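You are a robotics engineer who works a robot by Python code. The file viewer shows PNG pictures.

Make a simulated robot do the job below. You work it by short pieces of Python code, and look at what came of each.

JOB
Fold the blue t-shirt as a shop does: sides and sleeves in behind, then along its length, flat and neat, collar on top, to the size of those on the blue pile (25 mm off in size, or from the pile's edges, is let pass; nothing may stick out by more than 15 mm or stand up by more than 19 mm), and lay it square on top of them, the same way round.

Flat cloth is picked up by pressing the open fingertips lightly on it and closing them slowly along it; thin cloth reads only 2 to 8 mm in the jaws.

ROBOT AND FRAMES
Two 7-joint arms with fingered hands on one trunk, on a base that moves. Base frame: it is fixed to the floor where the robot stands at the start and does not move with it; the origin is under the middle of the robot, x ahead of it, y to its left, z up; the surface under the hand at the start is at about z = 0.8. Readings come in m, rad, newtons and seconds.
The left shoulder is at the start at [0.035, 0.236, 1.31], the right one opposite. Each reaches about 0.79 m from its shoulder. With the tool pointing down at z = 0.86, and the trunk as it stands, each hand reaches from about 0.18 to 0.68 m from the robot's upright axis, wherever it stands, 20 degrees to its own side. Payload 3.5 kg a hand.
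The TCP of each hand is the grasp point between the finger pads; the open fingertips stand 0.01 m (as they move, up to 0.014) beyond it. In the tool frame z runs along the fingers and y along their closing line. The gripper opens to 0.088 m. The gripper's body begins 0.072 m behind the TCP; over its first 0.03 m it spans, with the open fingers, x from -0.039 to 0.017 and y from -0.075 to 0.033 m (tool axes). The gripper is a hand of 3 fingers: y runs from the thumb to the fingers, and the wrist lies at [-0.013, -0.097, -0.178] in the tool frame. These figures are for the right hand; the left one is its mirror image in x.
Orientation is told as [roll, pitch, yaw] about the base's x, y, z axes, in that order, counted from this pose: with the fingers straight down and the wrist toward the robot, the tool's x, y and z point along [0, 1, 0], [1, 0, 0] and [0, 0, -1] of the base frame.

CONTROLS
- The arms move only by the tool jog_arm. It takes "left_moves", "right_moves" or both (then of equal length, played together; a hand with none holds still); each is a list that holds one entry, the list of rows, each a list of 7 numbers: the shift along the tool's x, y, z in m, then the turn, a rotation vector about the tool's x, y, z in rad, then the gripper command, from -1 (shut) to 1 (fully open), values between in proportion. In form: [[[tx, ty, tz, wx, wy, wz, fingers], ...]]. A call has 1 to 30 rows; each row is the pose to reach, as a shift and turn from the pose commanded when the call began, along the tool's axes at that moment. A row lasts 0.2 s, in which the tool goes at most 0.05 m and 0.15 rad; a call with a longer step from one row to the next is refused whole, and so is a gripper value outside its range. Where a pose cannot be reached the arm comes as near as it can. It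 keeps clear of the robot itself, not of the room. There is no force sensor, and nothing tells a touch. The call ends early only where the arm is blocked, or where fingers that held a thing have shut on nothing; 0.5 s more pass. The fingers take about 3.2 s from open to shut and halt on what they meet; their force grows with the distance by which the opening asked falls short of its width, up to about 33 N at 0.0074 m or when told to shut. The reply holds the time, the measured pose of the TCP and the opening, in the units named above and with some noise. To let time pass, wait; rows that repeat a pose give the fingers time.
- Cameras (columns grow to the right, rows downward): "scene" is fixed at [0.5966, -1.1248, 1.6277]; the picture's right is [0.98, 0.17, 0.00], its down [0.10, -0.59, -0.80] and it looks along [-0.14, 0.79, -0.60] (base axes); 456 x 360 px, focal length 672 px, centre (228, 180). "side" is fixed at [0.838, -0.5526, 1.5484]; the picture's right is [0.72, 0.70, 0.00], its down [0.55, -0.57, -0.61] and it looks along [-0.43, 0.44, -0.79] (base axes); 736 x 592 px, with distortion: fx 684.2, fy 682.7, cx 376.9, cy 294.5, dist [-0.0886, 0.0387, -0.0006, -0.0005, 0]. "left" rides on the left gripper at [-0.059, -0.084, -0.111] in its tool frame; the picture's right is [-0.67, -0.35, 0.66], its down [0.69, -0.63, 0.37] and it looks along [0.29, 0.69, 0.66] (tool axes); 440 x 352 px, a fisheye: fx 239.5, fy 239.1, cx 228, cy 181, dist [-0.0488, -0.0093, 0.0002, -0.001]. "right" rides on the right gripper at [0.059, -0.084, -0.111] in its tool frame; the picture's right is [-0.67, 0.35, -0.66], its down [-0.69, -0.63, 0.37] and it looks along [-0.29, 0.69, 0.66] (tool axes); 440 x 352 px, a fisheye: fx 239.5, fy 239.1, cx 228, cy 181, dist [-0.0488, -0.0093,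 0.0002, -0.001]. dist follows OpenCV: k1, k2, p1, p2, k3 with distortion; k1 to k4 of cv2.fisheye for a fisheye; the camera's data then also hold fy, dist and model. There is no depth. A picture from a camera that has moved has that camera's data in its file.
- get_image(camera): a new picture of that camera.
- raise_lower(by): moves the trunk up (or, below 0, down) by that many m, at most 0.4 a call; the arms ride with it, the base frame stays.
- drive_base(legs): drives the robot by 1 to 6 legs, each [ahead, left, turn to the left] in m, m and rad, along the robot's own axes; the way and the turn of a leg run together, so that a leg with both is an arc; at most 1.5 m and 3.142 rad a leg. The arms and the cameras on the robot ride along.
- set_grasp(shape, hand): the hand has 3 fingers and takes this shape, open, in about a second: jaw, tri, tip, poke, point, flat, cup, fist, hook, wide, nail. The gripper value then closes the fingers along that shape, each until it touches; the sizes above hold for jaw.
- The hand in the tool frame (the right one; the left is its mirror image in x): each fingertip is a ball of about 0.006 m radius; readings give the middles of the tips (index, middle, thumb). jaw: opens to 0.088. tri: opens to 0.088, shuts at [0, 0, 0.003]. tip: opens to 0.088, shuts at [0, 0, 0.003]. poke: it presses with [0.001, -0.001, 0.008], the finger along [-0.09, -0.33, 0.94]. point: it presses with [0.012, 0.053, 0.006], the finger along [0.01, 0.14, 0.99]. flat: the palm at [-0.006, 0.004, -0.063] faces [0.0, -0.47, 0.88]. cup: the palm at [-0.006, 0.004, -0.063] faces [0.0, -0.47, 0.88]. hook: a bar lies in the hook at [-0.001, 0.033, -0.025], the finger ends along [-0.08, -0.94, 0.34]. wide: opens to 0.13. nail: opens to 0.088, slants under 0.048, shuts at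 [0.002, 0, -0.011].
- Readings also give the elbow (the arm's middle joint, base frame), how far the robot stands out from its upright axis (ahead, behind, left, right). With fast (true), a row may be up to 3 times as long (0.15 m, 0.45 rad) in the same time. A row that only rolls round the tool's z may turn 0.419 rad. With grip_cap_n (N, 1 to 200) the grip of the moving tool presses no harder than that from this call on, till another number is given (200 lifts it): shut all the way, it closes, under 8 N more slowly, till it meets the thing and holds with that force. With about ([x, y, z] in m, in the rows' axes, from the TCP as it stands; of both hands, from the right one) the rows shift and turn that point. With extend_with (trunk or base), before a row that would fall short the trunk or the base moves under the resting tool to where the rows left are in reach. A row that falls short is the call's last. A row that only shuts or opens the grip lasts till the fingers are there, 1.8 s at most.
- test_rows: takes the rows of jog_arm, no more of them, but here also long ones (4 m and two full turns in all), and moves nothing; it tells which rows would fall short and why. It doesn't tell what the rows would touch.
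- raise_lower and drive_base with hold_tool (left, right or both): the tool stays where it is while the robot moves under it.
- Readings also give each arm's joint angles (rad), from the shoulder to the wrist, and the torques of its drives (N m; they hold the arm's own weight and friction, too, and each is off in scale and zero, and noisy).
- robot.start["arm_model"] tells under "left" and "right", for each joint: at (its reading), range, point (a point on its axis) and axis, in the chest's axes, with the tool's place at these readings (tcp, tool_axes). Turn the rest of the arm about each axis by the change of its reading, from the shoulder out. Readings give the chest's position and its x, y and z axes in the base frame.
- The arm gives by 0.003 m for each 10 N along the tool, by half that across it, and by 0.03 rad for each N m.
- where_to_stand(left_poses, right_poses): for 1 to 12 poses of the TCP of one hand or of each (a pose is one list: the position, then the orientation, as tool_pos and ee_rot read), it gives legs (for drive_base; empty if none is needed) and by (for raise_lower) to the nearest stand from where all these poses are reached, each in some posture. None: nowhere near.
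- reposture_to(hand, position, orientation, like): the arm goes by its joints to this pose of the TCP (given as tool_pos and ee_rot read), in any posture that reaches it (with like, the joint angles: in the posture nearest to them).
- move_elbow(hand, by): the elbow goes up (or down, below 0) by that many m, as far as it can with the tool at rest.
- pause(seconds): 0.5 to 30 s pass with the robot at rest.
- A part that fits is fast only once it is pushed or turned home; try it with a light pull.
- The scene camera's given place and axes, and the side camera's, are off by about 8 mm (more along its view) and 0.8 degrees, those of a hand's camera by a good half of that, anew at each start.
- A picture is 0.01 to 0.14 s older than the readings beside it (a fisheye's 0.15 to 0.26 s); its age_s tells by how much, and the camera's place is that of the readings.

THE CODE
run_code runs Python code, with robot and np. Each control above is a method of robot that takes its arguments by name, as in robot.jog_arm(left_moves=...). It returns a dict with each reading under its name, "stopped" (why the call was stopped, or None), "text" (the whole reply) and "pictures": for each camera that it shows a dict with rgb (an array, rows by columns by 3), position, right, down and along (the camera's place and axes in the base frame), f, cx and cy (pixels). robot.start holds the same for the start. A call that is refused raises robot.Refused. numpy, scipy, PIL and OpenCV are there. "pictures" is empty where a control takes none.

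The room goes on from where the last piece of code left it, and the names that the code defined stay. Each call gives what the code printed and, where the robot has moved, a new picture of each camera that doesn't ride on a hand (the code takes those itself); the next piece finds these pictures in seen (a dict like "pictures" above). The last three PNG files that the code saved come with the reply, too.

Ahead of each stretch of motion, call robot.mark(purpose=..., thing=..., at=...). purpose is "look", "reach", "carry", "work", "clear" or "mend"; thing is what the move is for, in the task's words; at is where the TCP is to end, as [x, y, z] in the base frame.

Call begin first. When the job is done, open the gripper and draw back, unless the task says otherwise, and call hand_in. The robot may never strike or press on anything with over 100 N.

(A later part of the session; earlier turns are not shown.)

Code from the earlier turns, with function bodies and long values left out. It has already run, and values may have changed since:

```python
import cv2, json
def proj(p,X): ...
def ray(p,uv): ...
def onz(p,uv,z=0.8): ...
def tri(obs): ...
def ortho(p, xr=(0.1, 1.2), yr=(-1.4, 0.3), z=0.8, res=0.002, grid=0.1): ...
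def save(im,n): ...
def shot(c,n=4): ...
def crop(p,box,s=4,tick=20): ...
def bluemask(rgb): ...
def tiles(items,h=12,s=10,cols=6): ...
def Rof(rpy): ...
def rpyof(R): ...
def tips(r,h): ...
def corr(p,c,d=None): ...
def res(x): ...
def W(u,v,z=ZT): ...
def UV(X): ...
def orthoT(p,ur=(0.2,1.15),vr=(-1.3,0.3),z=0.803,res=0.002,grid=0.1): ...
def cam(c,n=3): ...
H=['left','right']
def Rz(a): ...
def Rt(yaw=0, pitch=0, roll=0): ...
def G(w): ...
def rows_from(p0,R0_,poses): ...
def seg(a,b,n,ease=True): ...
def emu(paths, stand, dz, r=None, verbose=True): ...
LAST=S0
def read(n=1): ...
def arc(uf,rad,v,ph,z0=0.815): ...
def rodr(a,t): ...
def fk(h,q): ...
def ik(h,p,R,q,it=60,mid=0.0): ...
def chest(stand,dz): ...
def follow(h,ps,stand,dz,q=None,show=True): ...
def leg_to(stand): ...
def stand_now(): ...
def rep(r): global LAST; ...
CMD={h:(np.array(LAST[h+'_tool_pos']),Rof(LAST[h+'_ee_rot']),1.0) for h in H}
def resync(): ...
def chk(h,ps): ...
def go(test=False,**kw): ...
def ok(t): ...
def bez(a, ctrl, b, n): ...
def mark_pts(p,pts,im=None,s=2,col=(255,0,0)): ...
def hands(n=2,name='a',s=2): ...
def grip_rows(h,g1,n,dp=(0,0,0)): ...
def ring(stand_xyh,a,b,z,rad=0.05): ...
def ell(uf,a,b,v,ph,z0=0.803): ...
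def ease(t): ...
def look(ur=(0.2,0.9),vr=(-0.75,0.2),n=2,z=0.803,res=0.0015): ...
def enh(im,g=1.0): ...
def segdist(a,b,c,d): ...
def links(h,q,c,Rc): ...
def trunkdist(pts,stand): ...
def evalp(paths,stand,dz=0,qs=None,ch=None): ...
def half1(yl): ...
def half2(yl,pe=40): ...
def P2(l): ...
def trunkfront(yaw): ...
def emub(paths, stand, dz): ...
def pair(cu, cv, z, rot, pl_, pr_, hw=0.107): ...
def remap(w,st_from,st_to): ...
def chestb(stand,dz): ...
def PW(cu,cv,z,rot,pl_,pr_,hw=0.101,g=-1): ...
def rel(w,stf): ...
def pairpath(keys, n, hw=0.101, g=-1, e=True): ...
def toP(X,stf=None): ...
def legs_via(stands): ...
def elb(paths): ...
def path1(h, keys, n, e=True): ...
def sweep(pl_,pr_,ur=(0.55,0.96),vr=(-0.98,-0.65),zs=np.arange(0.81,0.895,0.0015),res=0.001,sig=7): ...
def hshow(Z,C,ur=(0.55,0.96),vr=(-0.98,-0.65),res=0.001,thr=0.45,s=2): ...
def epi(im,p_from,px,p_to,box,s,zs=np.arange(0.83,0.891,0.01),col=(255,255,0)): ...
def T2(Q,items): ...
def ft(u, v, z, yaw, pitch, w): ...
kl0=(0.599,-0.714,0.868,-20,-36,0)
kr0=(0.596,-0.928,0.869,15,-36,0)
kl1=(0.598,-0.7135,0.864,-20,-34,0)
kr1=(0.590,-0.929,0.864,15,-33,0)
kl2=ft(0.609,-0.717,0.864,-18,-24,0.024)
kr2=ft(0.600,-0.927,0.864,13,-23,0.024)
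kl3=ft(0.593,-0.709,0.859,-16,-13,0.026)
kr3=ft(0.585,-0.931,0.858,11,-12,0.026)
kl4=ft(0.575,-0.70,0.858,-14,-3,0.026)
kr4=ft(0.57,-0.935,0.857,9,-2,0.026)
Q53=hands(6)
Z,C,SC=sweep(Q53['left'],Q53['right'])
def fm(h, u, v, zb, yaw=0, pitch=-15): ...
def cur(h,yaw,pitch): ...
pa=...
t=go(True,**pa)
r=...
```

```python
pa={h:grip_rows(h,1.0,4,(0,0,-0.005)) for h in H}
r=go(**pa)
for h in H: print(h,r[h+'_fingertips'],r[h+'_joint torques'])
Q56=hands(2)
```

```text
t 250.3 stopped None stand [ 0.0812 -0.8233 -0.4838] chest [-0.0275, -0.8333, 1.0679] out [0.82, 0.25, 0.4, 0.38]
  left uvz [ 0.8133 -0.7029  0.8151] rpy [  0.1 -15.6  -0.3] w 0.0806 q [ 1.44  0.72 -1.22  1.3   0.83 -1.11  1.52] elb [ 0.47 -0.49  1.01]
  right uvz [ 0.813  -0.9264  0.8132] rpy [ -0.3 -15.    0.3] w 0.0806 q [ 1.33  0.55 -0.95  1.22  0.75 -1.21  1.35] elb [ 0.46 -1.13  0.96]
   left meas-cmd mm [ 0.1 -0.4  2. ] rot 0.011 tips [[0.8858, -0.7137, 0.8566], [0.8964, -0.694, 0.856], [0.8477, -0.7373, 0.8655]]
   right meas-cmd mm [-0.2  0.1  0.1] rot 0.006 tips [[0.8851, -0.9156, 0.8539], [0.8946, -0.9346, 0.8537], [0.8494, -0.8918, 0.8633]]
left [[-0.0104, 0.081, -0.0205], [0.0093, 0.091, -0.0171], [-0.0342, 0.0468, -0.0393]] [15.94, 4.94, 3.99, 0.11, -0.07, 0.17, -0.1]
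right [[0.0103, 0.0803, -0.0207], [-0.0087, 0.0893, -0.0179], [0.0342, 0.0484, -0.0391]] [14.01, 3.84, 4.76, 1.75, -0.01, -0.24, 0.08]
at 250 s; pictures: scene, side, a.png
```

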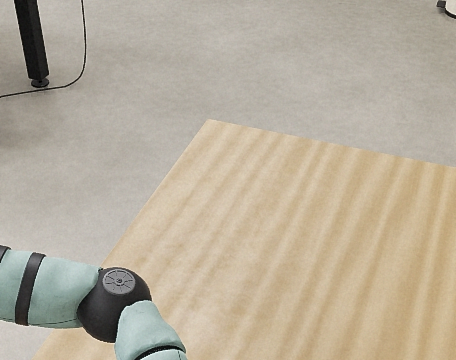

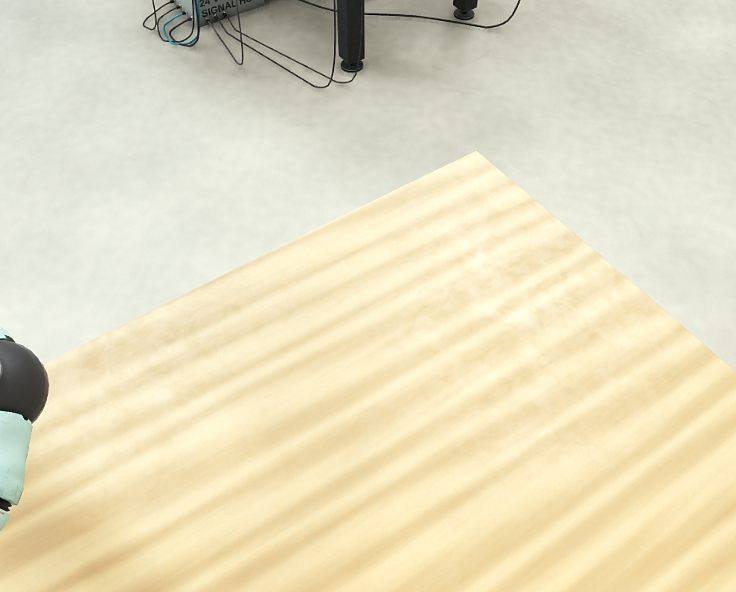

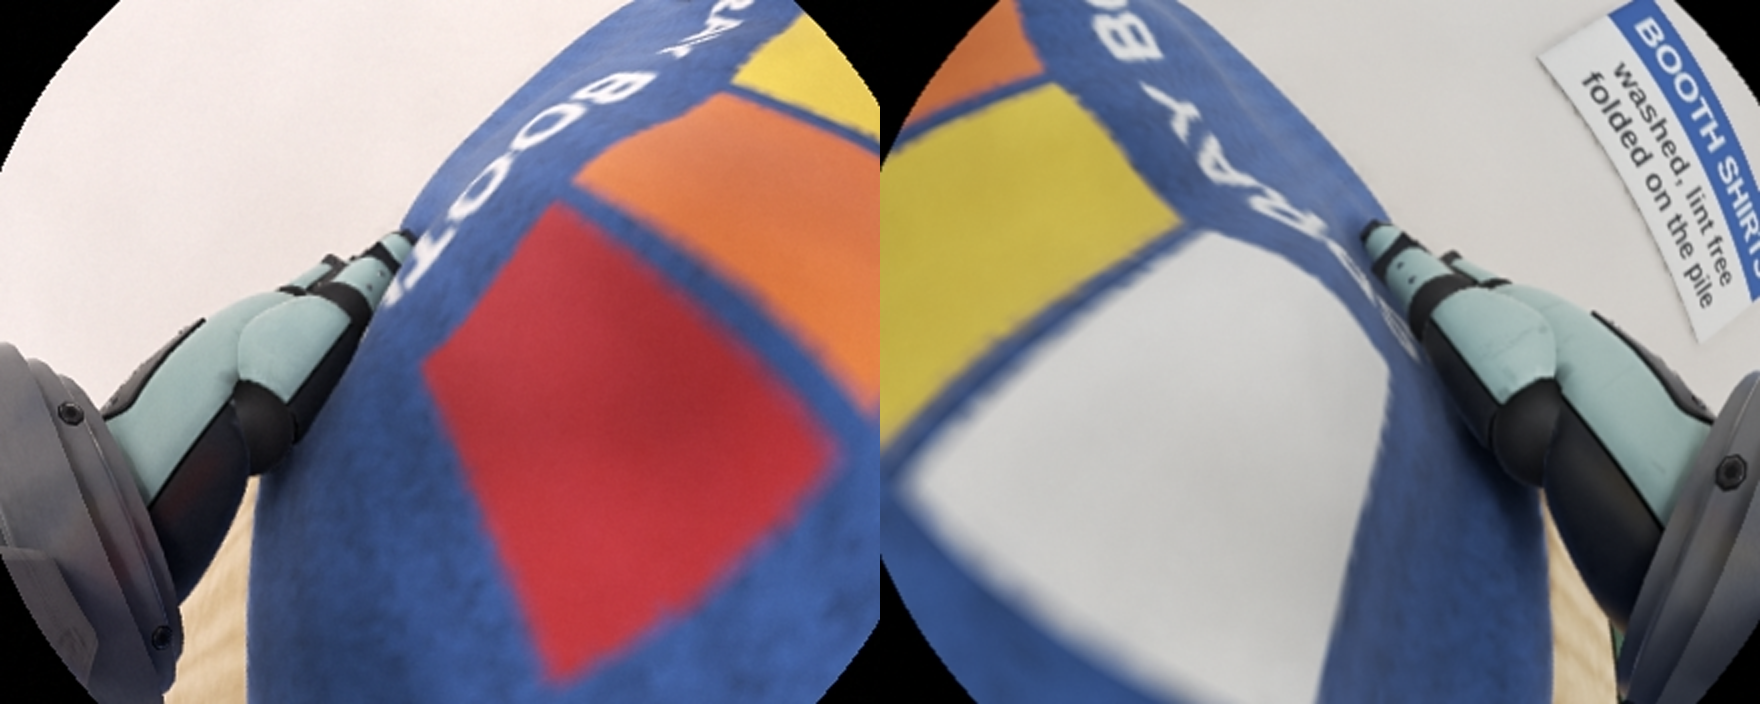

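```python
kl=fm('left',0.895,-0.693,0.839,0,-12); kr=fm('right',0.895,-0.936,0.839,0,-12)
pa={'left':path1('left',[cur('left',0,-15),kl],5),'right':path1('right',[cur('right',0,-15),kr],5)}
r=go(**pa)
for h in H: print(h,r[h+'_fingertips'],r[h+'_joint torques'])
Q57=hands(2)
```

```text
t 251.8 stopped None stand [ 0.0811 -0.8233 -0.4838] chest [-0.0296, -0.8329, 1.0681] out [0.82, 0.25, 0.4, 0.37]
  left uvz [ 0.8113 -0.7036  0.8161] rpy [ -0.1 -13.1  -0.1] w 0.0806 q [ 1.46  0.71 -1.22  1.26  0.91 -1.12  1.47] elb [ 0.47 -0.49  1.01]
  right uvz [ 0.8108 -0.9264  0.8145] rpy [  0.  -12.9   0. ] w 0.0806 q [ 1.35  0.55 -0.94  1.19  0.8  -1.23  1.32] elb [ 0.46 -1.13  0.97]
   left meas-cmd mm [-0.  -1.1  4.6] rot 0.02 tips [[0.8855, -0.7141, 0.8545], [0.8961, -0.6945, 0.8534], [0.8479, -0.7378, 0.8651]]
   right meas-cmd mm [-0.5  0.1  3. ] rot 0.016 tips [[0.8845, -0.9161, 0.8526], [0.895, -0.9355, 0.8516], [0.8493, -0.8922, 0.8634]]
left [[-0.0104, 0.081, -0.0205], [0.0093, 0.091, -0.0171], [-0.0342, 0.0468, -0.0393]] [12.93, 4.36, 2.8, -0.56, 0.51, 0.12, -0.13]
right [[0.0103, 0.0803, -0.0207], [-0.0091, 0.0903, -0.0174], [0.0342, 0.0484, -0.0391]] [11.66, 3.04, 2.92, 0.67, 0.53, -0.31, 0.05]
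at 252 s; pictures: scene, side, a.png
```

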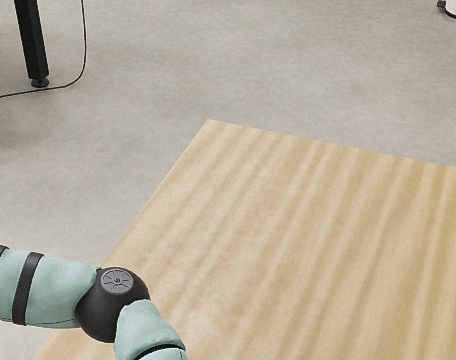

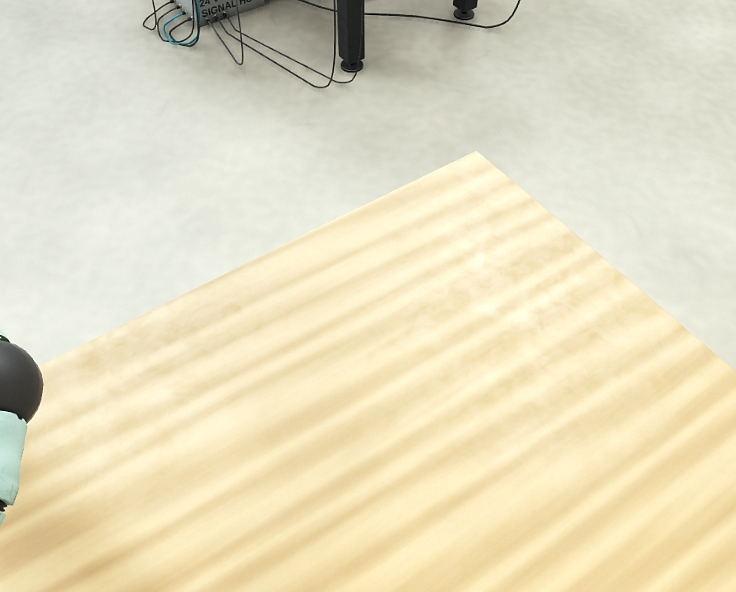

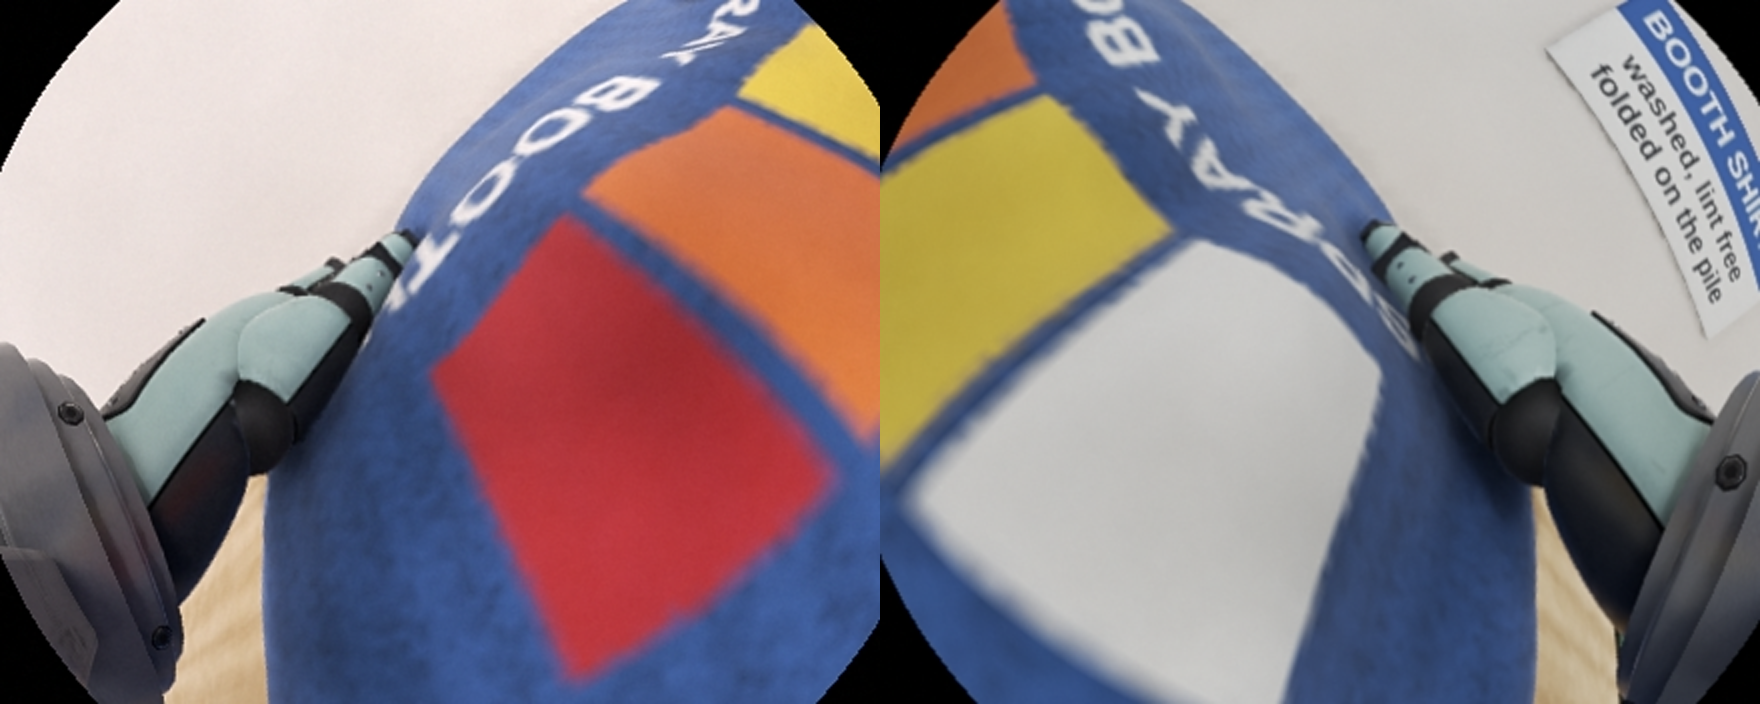

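```python
robot.mark(purpose="clear",thing="pressed fold of the t-shirt",at=[float(x) for x in W(0.72,-0.70,0.94)])
pa={'left':path1('left',[kl,fm('left',0.893,-0.693,0.895,0,-11),(0.72,-0.70,0.94,0,4,0.088)],13),
    'right':path1('right',[kr,fm('right',0.893,-0.936,0.895,0,-11),(0.72,-0.93,0.94,0,4,0.088)],13)}
t=go(True,**pa)
if ok(t): r=go(**pa)
Q58=hands(6)
Z2,C2,SC2=sweep(Q58['left'],Q58['right'])
save(np.hstack([hshow(Z2,C2)]+[cv2.resize(enh(orthoT(Q58[c],(0.55,0.96),(-0.98,-0.65),0.86,0.001)),None,fx=2,fy=2) for c in H]),'b')
```

```text
{'left': (np.float64(0.0159), 0.04), 'right': (np.float64(0.0159), 0.04)} every row is in reach
t 254.9 stopped None stand [ 0.0812 -0.8233 -0.4838] chest [-0.0269, -0.8335, 1.0674] out [0.74, 0.25, 0.44, 0.4]
  left uvz [ 0.7193 -0.7001  0.9403] rpy [-0.1  3.6 -0.1] w 0.0806 q [ 1.68  0.93 -1.14  1.58  1.62 -1.64  1.55] elb [ 0.46 -0.46  1.1 ]
  right uvz [ 0.7199 -0.9305  0.9401] rpy [0.  4.1 0.1] w 0.0 q [ 1.52  0.71 -0.81  1.51  1.53 -1.93  1.56] elb [ 0.46 -1.16  1.04]
   left meas-cmd mm [-0.7 -0.1  0.3] rot 0.007 tips [[0.8014, -0.7107, 0.9557], [0.8095, -0.6911, 0.9509], [0.7684, -0.7344, 0.9766]]
   right meas-cmd mm [-0.1 -0.5  0.1] rot 0.003 tips [[0.7988, -0.9201, 0.9516], [0.8098, -0.939, 0.951], [0.7709, -0.8961, 0.9756]]
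at 255 s; pictures: scene, side, a.png, b.png
```

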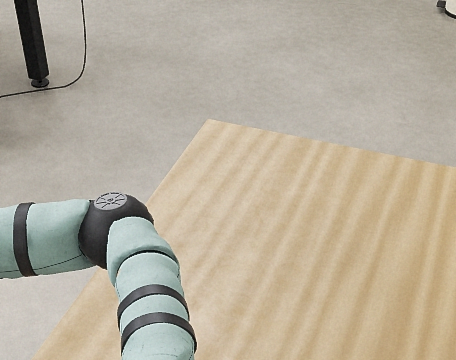

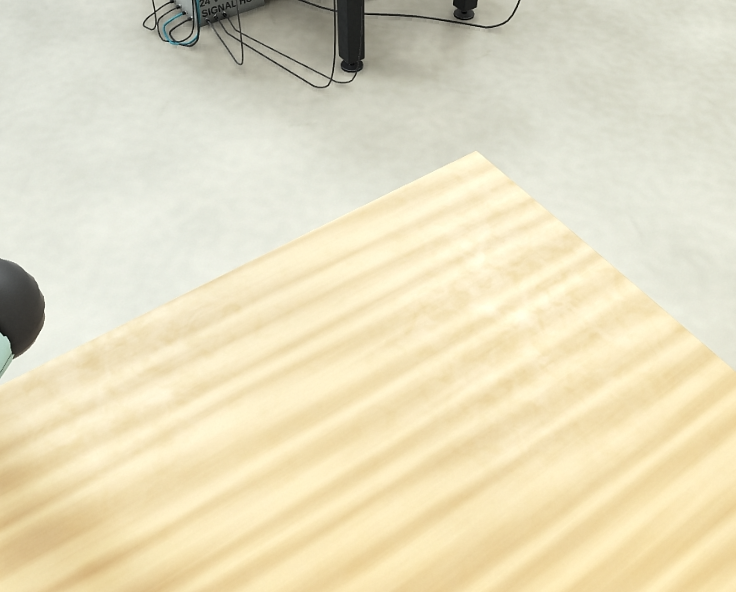

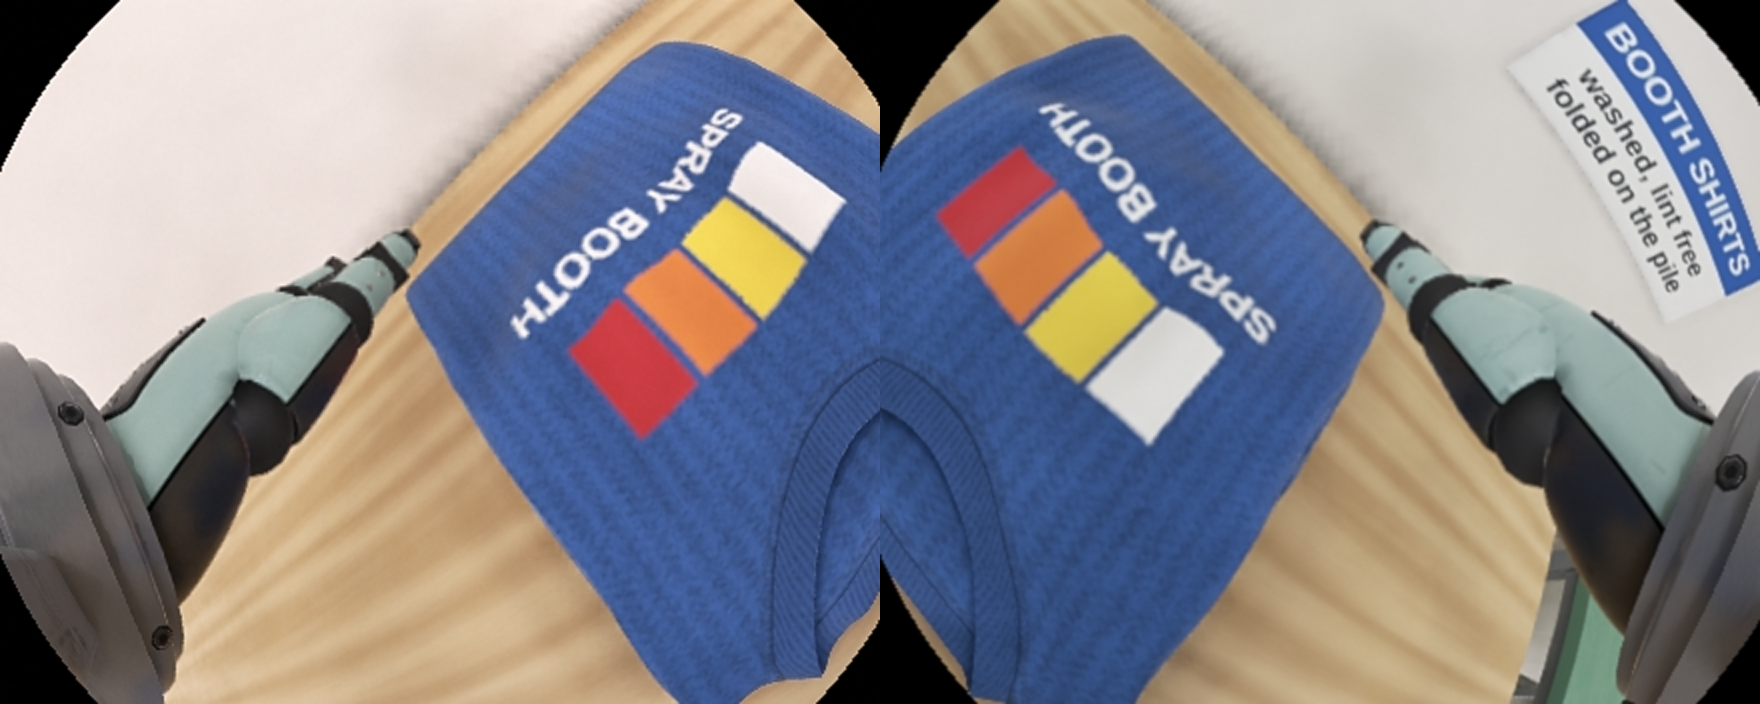

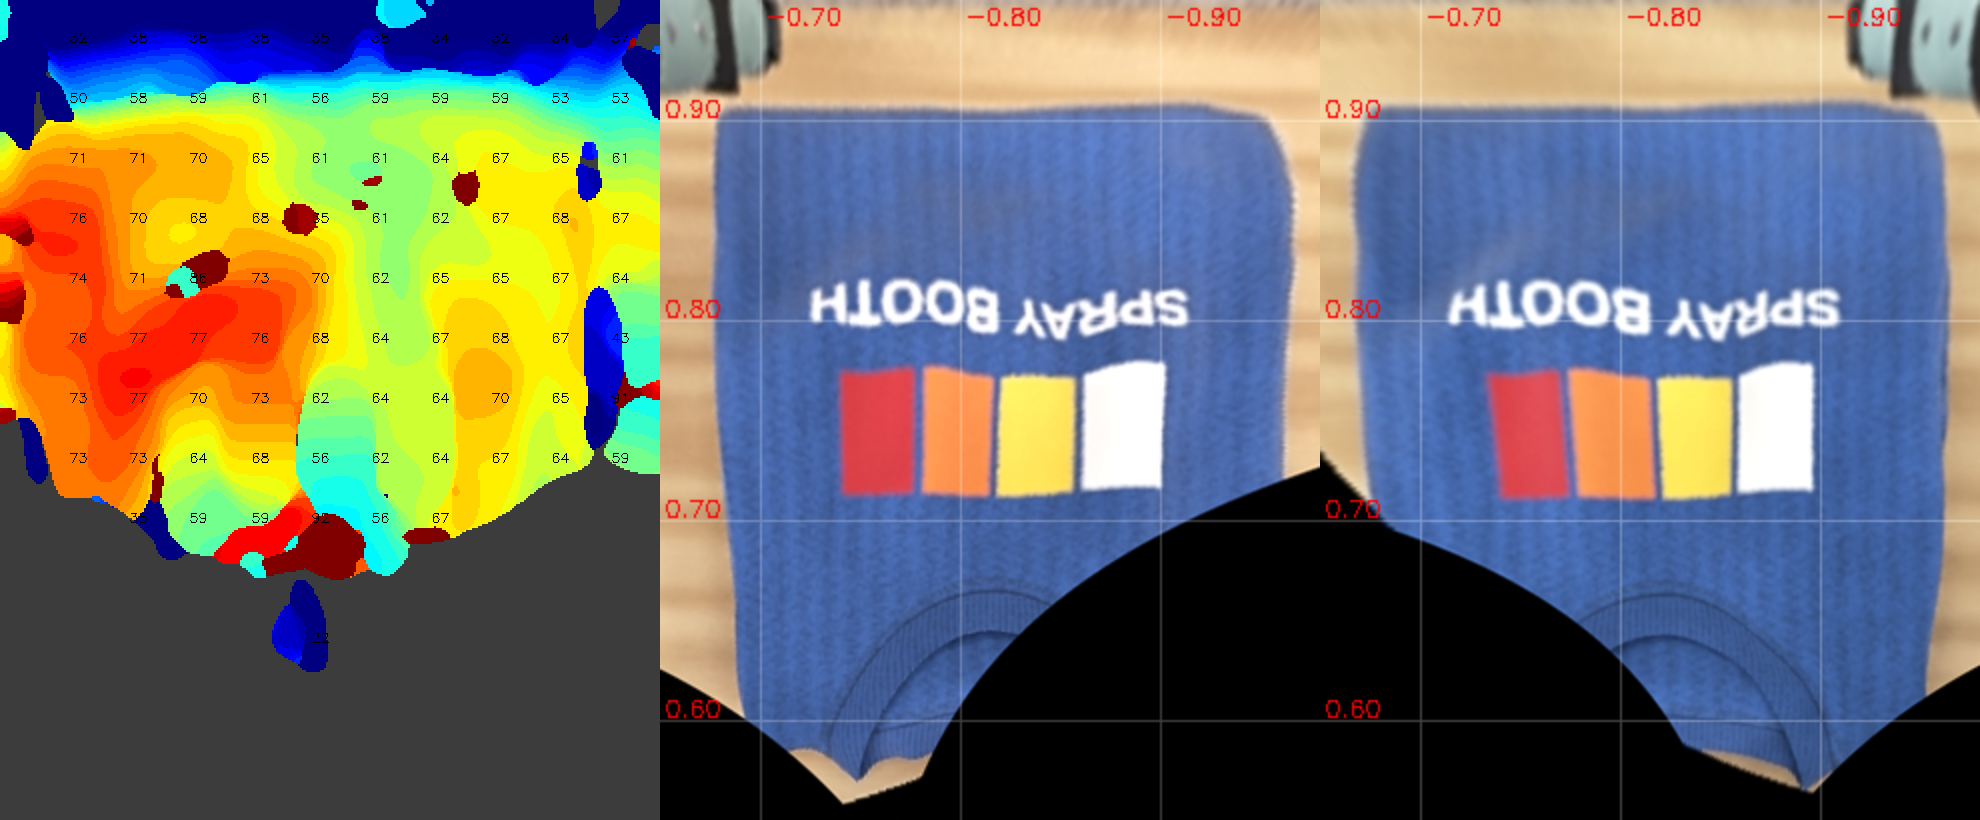

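```python
def K2W(k): return (W(*k[:3]),Rt(k[3],k[4]),1.0)
def pats(h,pts,zlo=0.840,zhi=0.884,pitch=-14,first=None,dwell=2):
    out=[]
    for i,(u,v,yaw) in enumerate(pts):
        if i==0 and first is not None: out+=first
        else:
            pu,pv,py=pts[i-1] if i else pts[0]
            out+=[K2W(fm(h,pu,pv,0.862,py,pitch)),K2W(fm(h,pu+0.2*(u-pu),pv+0.2*(v-pv),zhi,py+0.2*(yaw-py),pitch)),K2W(fm(h,pu+0.8*(u-pu),pv+0.8*(v-pv),zhi+0.002,py+0.8*(yaw-py),pitch))]
        out+=[K2W(fm(h,u,v,0.868,yaw,pitch)),K2W(fm(h,u,v,0.849,yaw,pitch))]+[K2W(fm(h,u,v,zlo,yaw,pitch))]*dwell
    return out
ptsL=[(0.845,-0.691,0),(0.79,-0.692,0),(0.735,-0.694,0),(0.68,-0.697,0)]
ptsR=[(0.845,-0.942,0),(0.79,-0.942,0),(0.735,-0.941,0),(0.68,-0.94,0)]
pa={}
for h,pts in (('left',ptsL),('right',ptsR)):
    first=path1(h,[cur(h,0,4),fm(h,pts[0][0]-0.002,pts[0][1],0.888,0,-14)],5,False)
    pa[h]=pats(h,pts,first=first)
print(len(pa['left']))
t=go(True,**pa); elb(pa)
if ok(t):
    robot.mark(purpose="work",thing="side folds of the t-shirt, patted flat",at=[float(x) for x in pa['left'][-1][0]])
    r=go(**pa)
    for h in H: print(h,r[h+'_joint torques'])
Q59=hands(2)
```

```text
30
{'left': (np.float64(0.0331), 0.063), 'right': (np.float64(0.0331), 0.063)} every row is in reach
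left err 0 elbow z [1.08  1.042 1.007 1.014 1.016 1.001 1.025 0.998 1.022 0.998] end [ 0.42 -0.41  0.99] q4 1.55 2.26 q [ 1.27  0.97 -1.27  2.23  0.89 -1.8   2.18]
right err 0 elbow z [1.019 0.98  0.952 0.957 0.947 0.935 0.946 0.924 0.939 0.915] end [ 0.39 -1.22  0.91] q4 1.5 2.22 q [ 0.99  0.78 -0.94  2.18  0.83 -1.92  1.92]
t 261.3 stopped None stand [ 0.0811 -0.8233 -0.4838] chest [-0.0303, -0.8329, 1.0687] out [0.61, 0.25, 0.48, 0.46]
  left uvz [ 0.5967 -0.7066  0.8112] rpy [ -0.  -15.   -0.1] w 0.0 q [ 1.26  0.98 -1.28  2.23  0.87 -1.8   2.18] elb [ 0.42 -0.41  1.  ]
  right uvz [ 0.5965 -0.9305  0.8124] rpy [  0.  -14.9   0. ] w 0.0 q [ 1.01  0.78 -0.96  2.19  0.82 -1.92  1.94] elb [ 0.39 -1.22  0.92]
   left meas-cmd mm [-0.8 -0.1  1.6] rot 0.018 tips [[0.6707, -0.7171, 0.8533], [0.6798, -0.6974, 0.8527], [0.6323, -0.74, 0.8623]]
   right meas-cmd mm [-1.  -0.   2.8] rot 0.016 tips [[0.6689, -0.9209, 0.8516], [0.6801, -0.9394, 0.8533], [0.6332, -0.8963, 0.8626]]
left [11.06, 4.19, 3.38, -0.06, 0.13, 0.34, -0.19]
right [7.96, 3.48, 3.24, 0.89, 0.51, 0.19, 0.0]
at 261 s; pictures: scene, side, a.png
```

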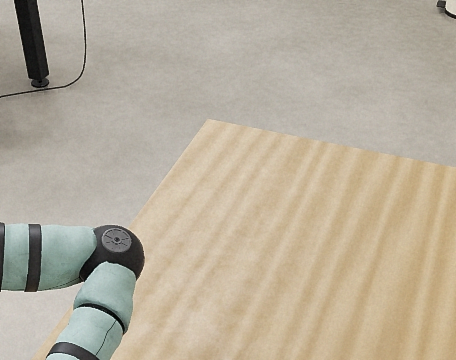

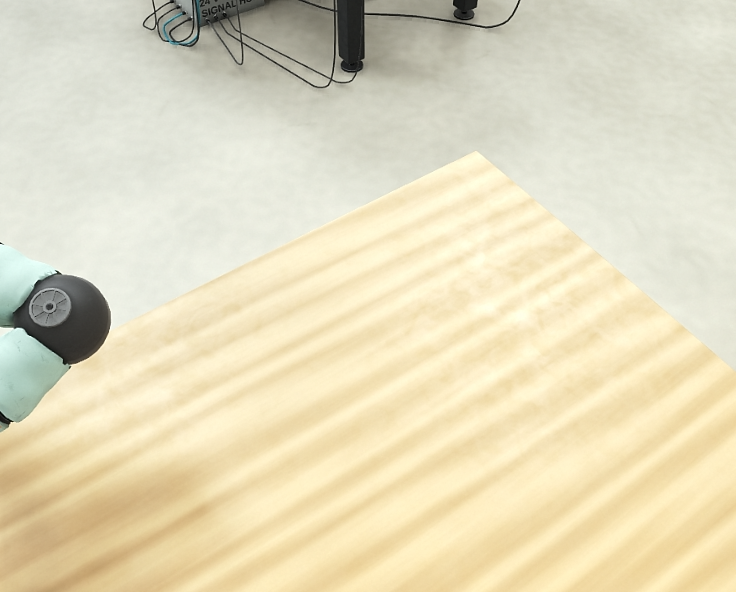

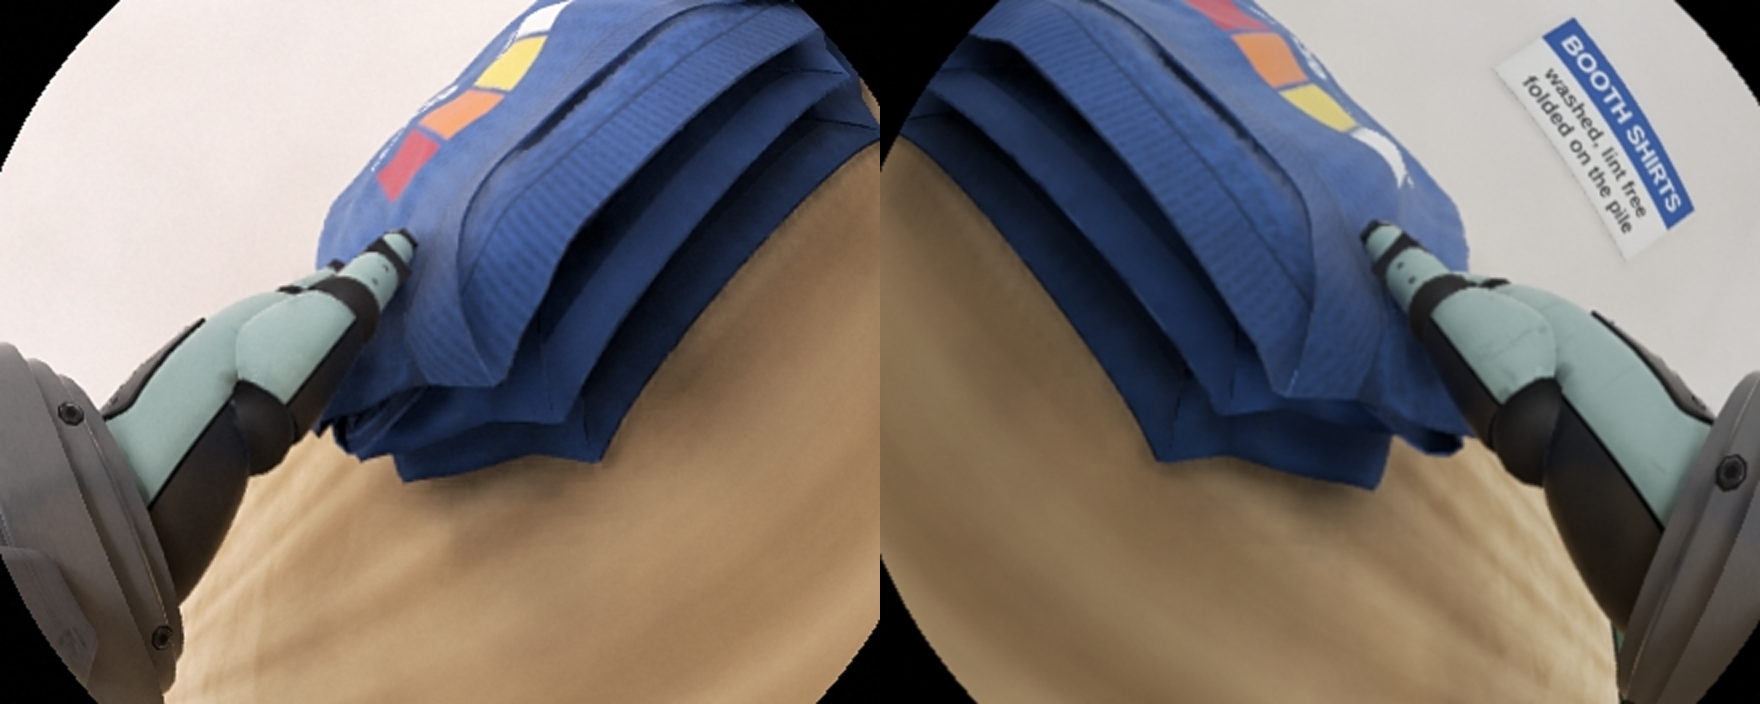

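```python
ptsL2=[ptsL[-1],(0.772,-0.718,-8),(0.80,-0.755,-15),(0.893,-0.75,-15)]
ptsR2=[ptsR[-1],(0.73,-0.897,8),(0.785,-0.905,12),(0.893,-0.895,12)]
pa={}
for h,pts in (('left',ptsL2),('right',ptsR2)):
    out=[]
    for i in range(1,len(pts)):
        (pu,pv,py),(u,v,yaw)=pts[i-1],pts[i]; n=2 if np.hypot(u-pu,v-pv)<0.06 and h=='x' else (3 if i!=2 else 2)
        out.append(K2W(fm(h,pu,pv,0.862,py,-14)))
        for t_ in np.linspace(0.15,0.85,n): out.append(K2W(fm(h,pu+t_*(u-pu),pv+t_*(v-pv),0.885,py+t_*(yaw-py),-14)))
        out+=[K2W(fm(h,u,v,0.868,yaw,-14)),K2W(fm(h,u,v,0.849,yaw,-14))]+[K2W(fm(h,u,v,0.840,yaw,-14))]*2
    pa[h]=out
print(len(pa['left']))
t=go(True,**pa); elb(pa)
print(evalp(pa,stand_now(),ch=(np.array(LAST['chest position']),np.array(LAST['chest axes']).T))[1:])
if ok(t):
    robot.mark(purpose="work",thing="bulges in the t-shirt's top, patted flat",at=[float(x) for x in pa['left'][-1][0]])
    r=go(**pa)
    if not r['stopped']:
        robot.mark(purpose="clear",thing="t-shirt on the pile",at=[float(x) for x in W(0.68,-0.70,0.955)])
        pb={'left':path1('left',[fm('left',0.893,-0.75,0.84,-15,-14),fm('left',0.891,-0.748,0.895,-13,-12),(0.68,-0.70,0.955,0,4,0.088)],14),
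            'right':path1('right',[fm('right',0.893,-0.895,0.84,12,-14),fm('right',0.891,-0.897,0.895,10,-12),(0.68,-0.93,0.955,0,4,0.088)],14)}
        r=go(**pb)
        Q60=hands(6)
        Z3,C3,SC3=sweep(Q60['left'],Q60['right'],zs=np.arange(0.835,0.89,0.001))
        save(np.hstack([hshow(Z3,C3)]+[cv2.resize(enh(orthoT(Q60[c],(0.55,0.96),(-0.98,-0.65),0.86,0.001)),None,fx=2,fy=2) for c in H]),'b')
```

```text
23
{'left': (np.float64(0.0326), 0.086), 'right': (np.float64(0.0399), 0.049)} every row is in reach
left err 0 elbow z [1.007 1.025 1.018 1.002 1.015 1.028 1.007 1.002 1.029 1.032 1.013 1.008] end [ 0.47 -0.5   1.01] q4 1.2 2.24 q [ 1.47  0.68 -1.25  1.2   0.96 -0.85  1.14]
right err 0 elbow z [0.926 0.942 0.941 0.928 0.937 0.962 0.946 0.942 0.967 0.982 0.971 0.967] end [ 0.46 -1.13  0.97] q4 1.15 2.2 q [ 1.34  0.55 -0.95  1.15  0.85 -1.01  1.05]
(0, 0, np.float64(0.101), np.float64(0.2), np.float64(0.27))
t 266.4 stopped None stand [ 0.0811 -0.8233 -0.4838] chest [-0.0283, -0.8333, 1.0677] out [0.82, 0.25, 0.4, 0.38]
  left uvz [ 0.8113 -0.7387  0.8121] rpy [ -0.1 -14.8 -15. ] w 0.0 q [ 1.47  0.71 -1.25  1.24  0.93 -0.86  1.18] elb [ 0.47 -0.5   1.01]
  right uvz [ 0.8103 -0.9024  0.8116] rpy [  0.  -14.4  11.7] w 0.0 q [ 1.33  0.55 -0.93  1.19  0.83 -1.05  1.07] elb [ 0.46 -1.13  0.96]
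   left meas-cmd mm [ 0.4 -0.9  2.5] rot 0.014 tips [[0.8803, -0.7679, 0.8539], [0.8936, -0.7528, 0.8524], [0.8373, -0.78, 0.8631]]
   right meas-cmd mm [-0.1  0.5  2. ] rot 0.008 tips [[0.8798, -0.877, 0.8508], [0.8942, -0.8935, 0.8525], [0.8397, -0.8614, 0.8615]]
t 269.9 stopped None stand [ 0.0812 -0.8233 -0.4838] chest [-0.0272, -0.8333, 1.0675] out [0.7, 0.25, 0.45, 0.42]
  left uvz [ 0.6796 -0.6992  0.9554] rpy [0.  3.8 0. ] w 0.0 q [ 1.78  1.03 -1.25  1.77  1.7  -1.64  1.68] elb [ 0.44 -0.44  1.13]
  right uvz [ 0.6796 -0.9296  0.9552] rpy [-0.1  4.3 -0.1] w 0.0 q [ 1.55  0.81 -0.87  1.7   1.66 -2.01  1.73] elb [ 0.46 -1.18  1.05]
   left meas-cmd mm [-0.4  0.8  0.4] rot 0.004 tips [[0.7611, -0.7082, 0.9688], [0.7696, -0.69, 0.9659], [0.7297, -0.7325, 0.9923]]
   right meas-cmd mm [-0.4  0.4  0.2] rot 0.006 tips [[0.7615, -0.919, 0.9689], [0.7693, -0.9385, 0.9655], [0.7308, -0.8954, 0.9905]]
at 270 s; pictures: scene, side, a.png, b.png
```

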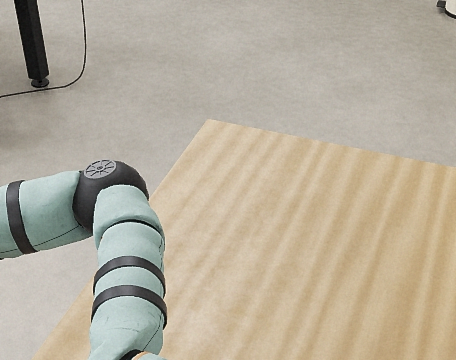

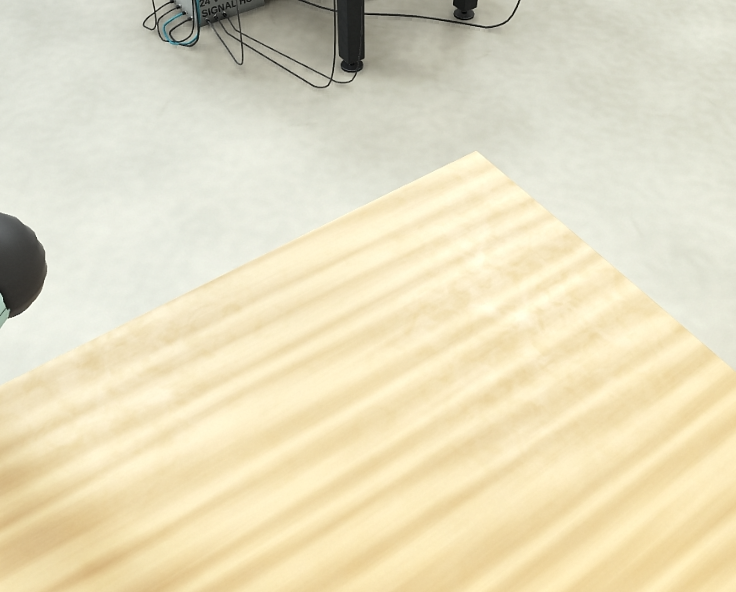

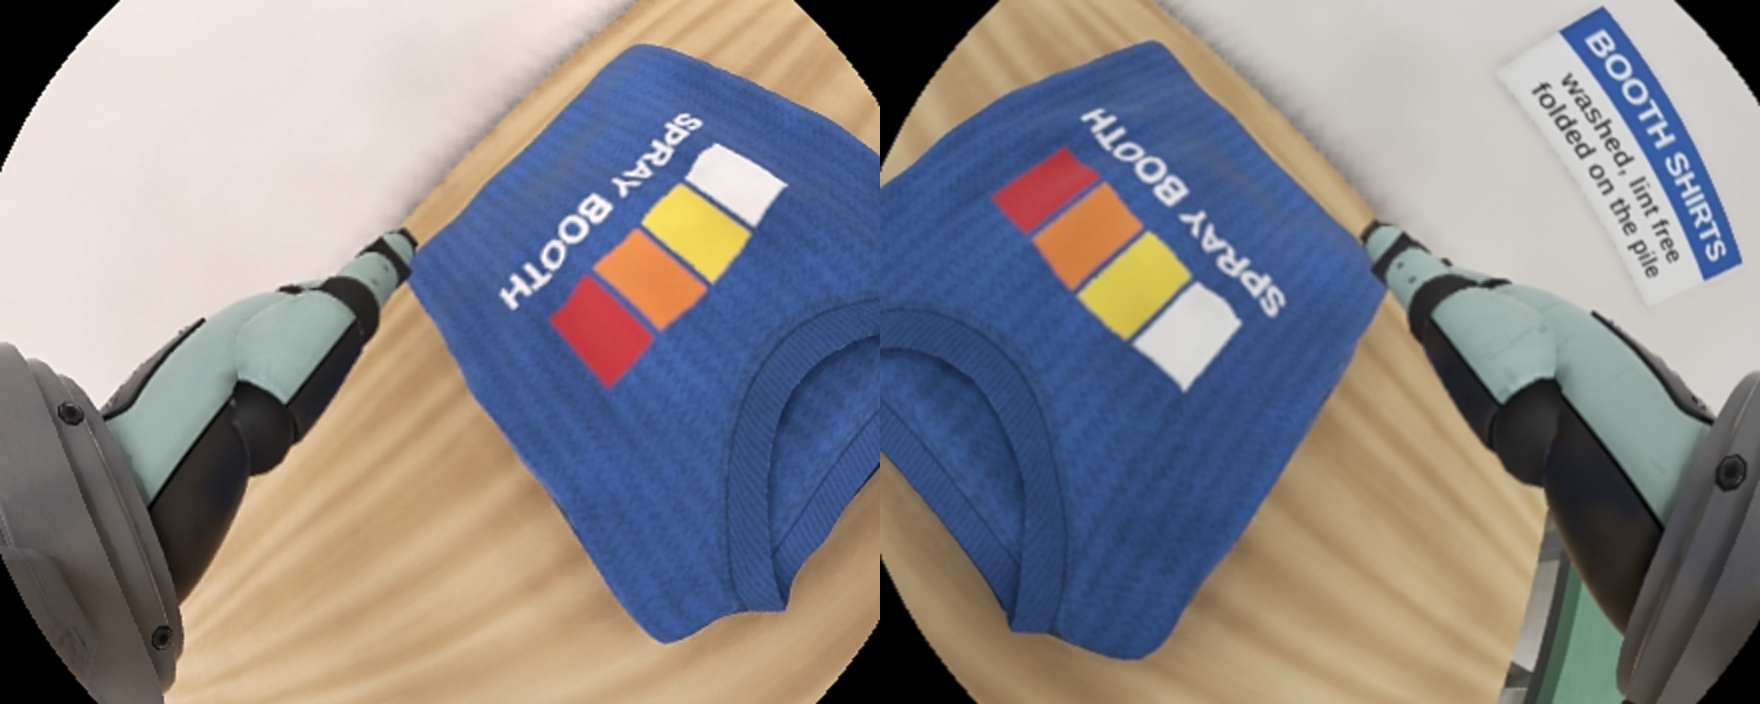

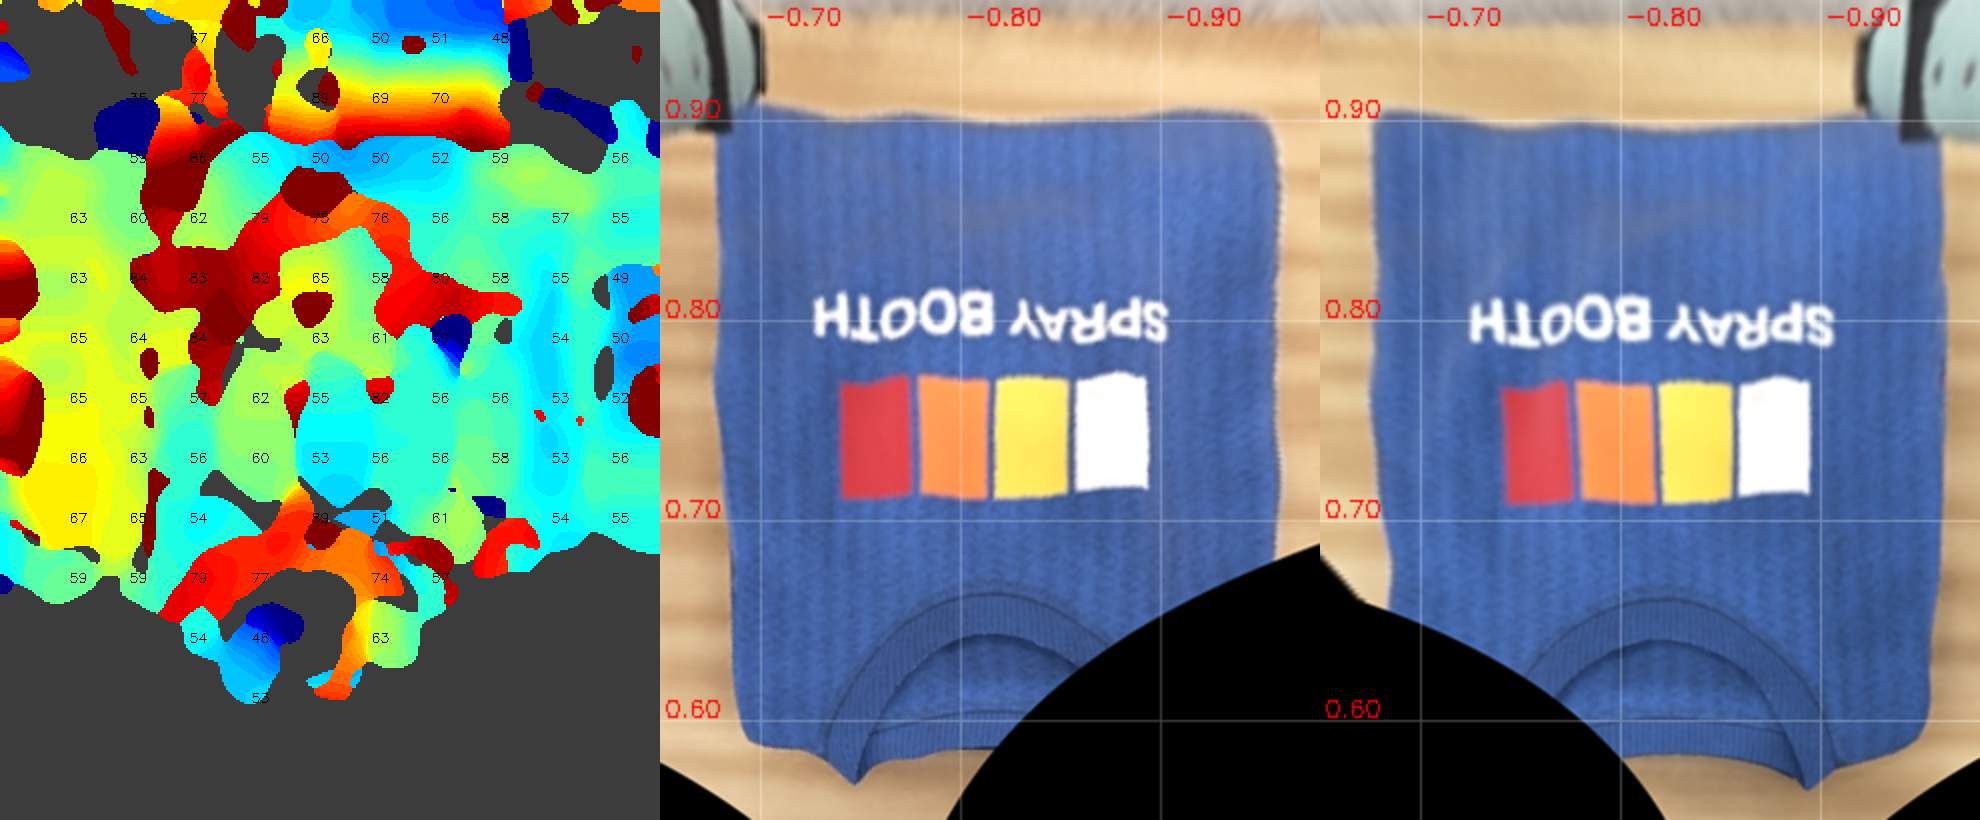

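```python
def sweep2(Q,ur=(0.55,0.96),vr=(-0.98,-0.65),zs=np.arange(0.835,0.885,0.001),res=0.001,sig=7,shifts=(-4,-3,-2,-1,0,1,2,3,4)):
    sc=[]; f=lambda x:cv2.GaussianBlur(x,(0,0),sig)
    for z in zs:
        A=[]
        for c in H:
            im=orthoT(Q[c],ur,vr,z,res,grid=0).astype(np.float32); m=(im.sum(2)>20).astype(np.float32)
            g=np.log(im.mean(2)+8); g=cv2.GaussianBlur(g,(0,0),0.9); g=g-cv2.GaussianBlur(g,(0,0),4); A.append(np.clip(g,-0.06,0.06)*cv2.erode(m,np.ones((9,9))))
        n0=f(A[0]**2)
        sc.append([f(A[0]*np.roll(A[1],s,0))/np.sqrt(n0*f(np.roll(A[1],s,0)**2)+1e-12) for s in shifts])
    sc=np.array(sc); tot=[sc[:,k].max(0)[80:280,50:280].mean() for k in range(len(shifts))]; k=int(np.argmax(tot)); print('shift',shifts[k],np.round(tot,2))
    s=sc[:,max(0,k-1):k+2].max(1); return zs[s.argmax(0)],s.max(0)
Z3,C3=sweep2(Q60)
save(hshow(Z3,C3,thr=0.55),'b')
m=(C3>0.6); m[:55]=False; m[340:]=False; m[:,:35]=False; m[:,305:]=False
print(np.percentile(Z3[m],[5,25,50,75,90,95,98]))
T2(Q60,[('red0',(305,194),(57,97)),('red1',(275,160),(91,75)),('white0',(394,92),(153,196)),('white1',(358,72),(181,161))])
print(UV(Q60['left']['position']),UV(Q60['right']['position']))
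```

```text
shift -3 [0.82 0.9  0.88 0.78 0.69 0.62 0.58 0.57 0.55]
[0.849 0.855 0.858 0.862 0.865 0.876 0.879]
red0 [ 0.712  -0.7413  0.8563] [array([-0.3, -0.3]), array([-0.3,  0.3])]
red1 [ 0.7668 -0.7402  0.8572] [array([1.1, 1. ]), array([ 1. , -1.1])]
white0 [ 0.7166 -0.8959  0.8566] [array([0.4, 0.4]), array([ 0.4, -0.5])]
white1 [ 0.7751 -0.8953  0.8534] [array([0., 0.]), array([ 0., -0.])]
[ 0.60190579 -0.76368787  1.07387799] [ 0.60712748 -0.86992459  1.07294981]
at 270 s; pictures: b.png
```

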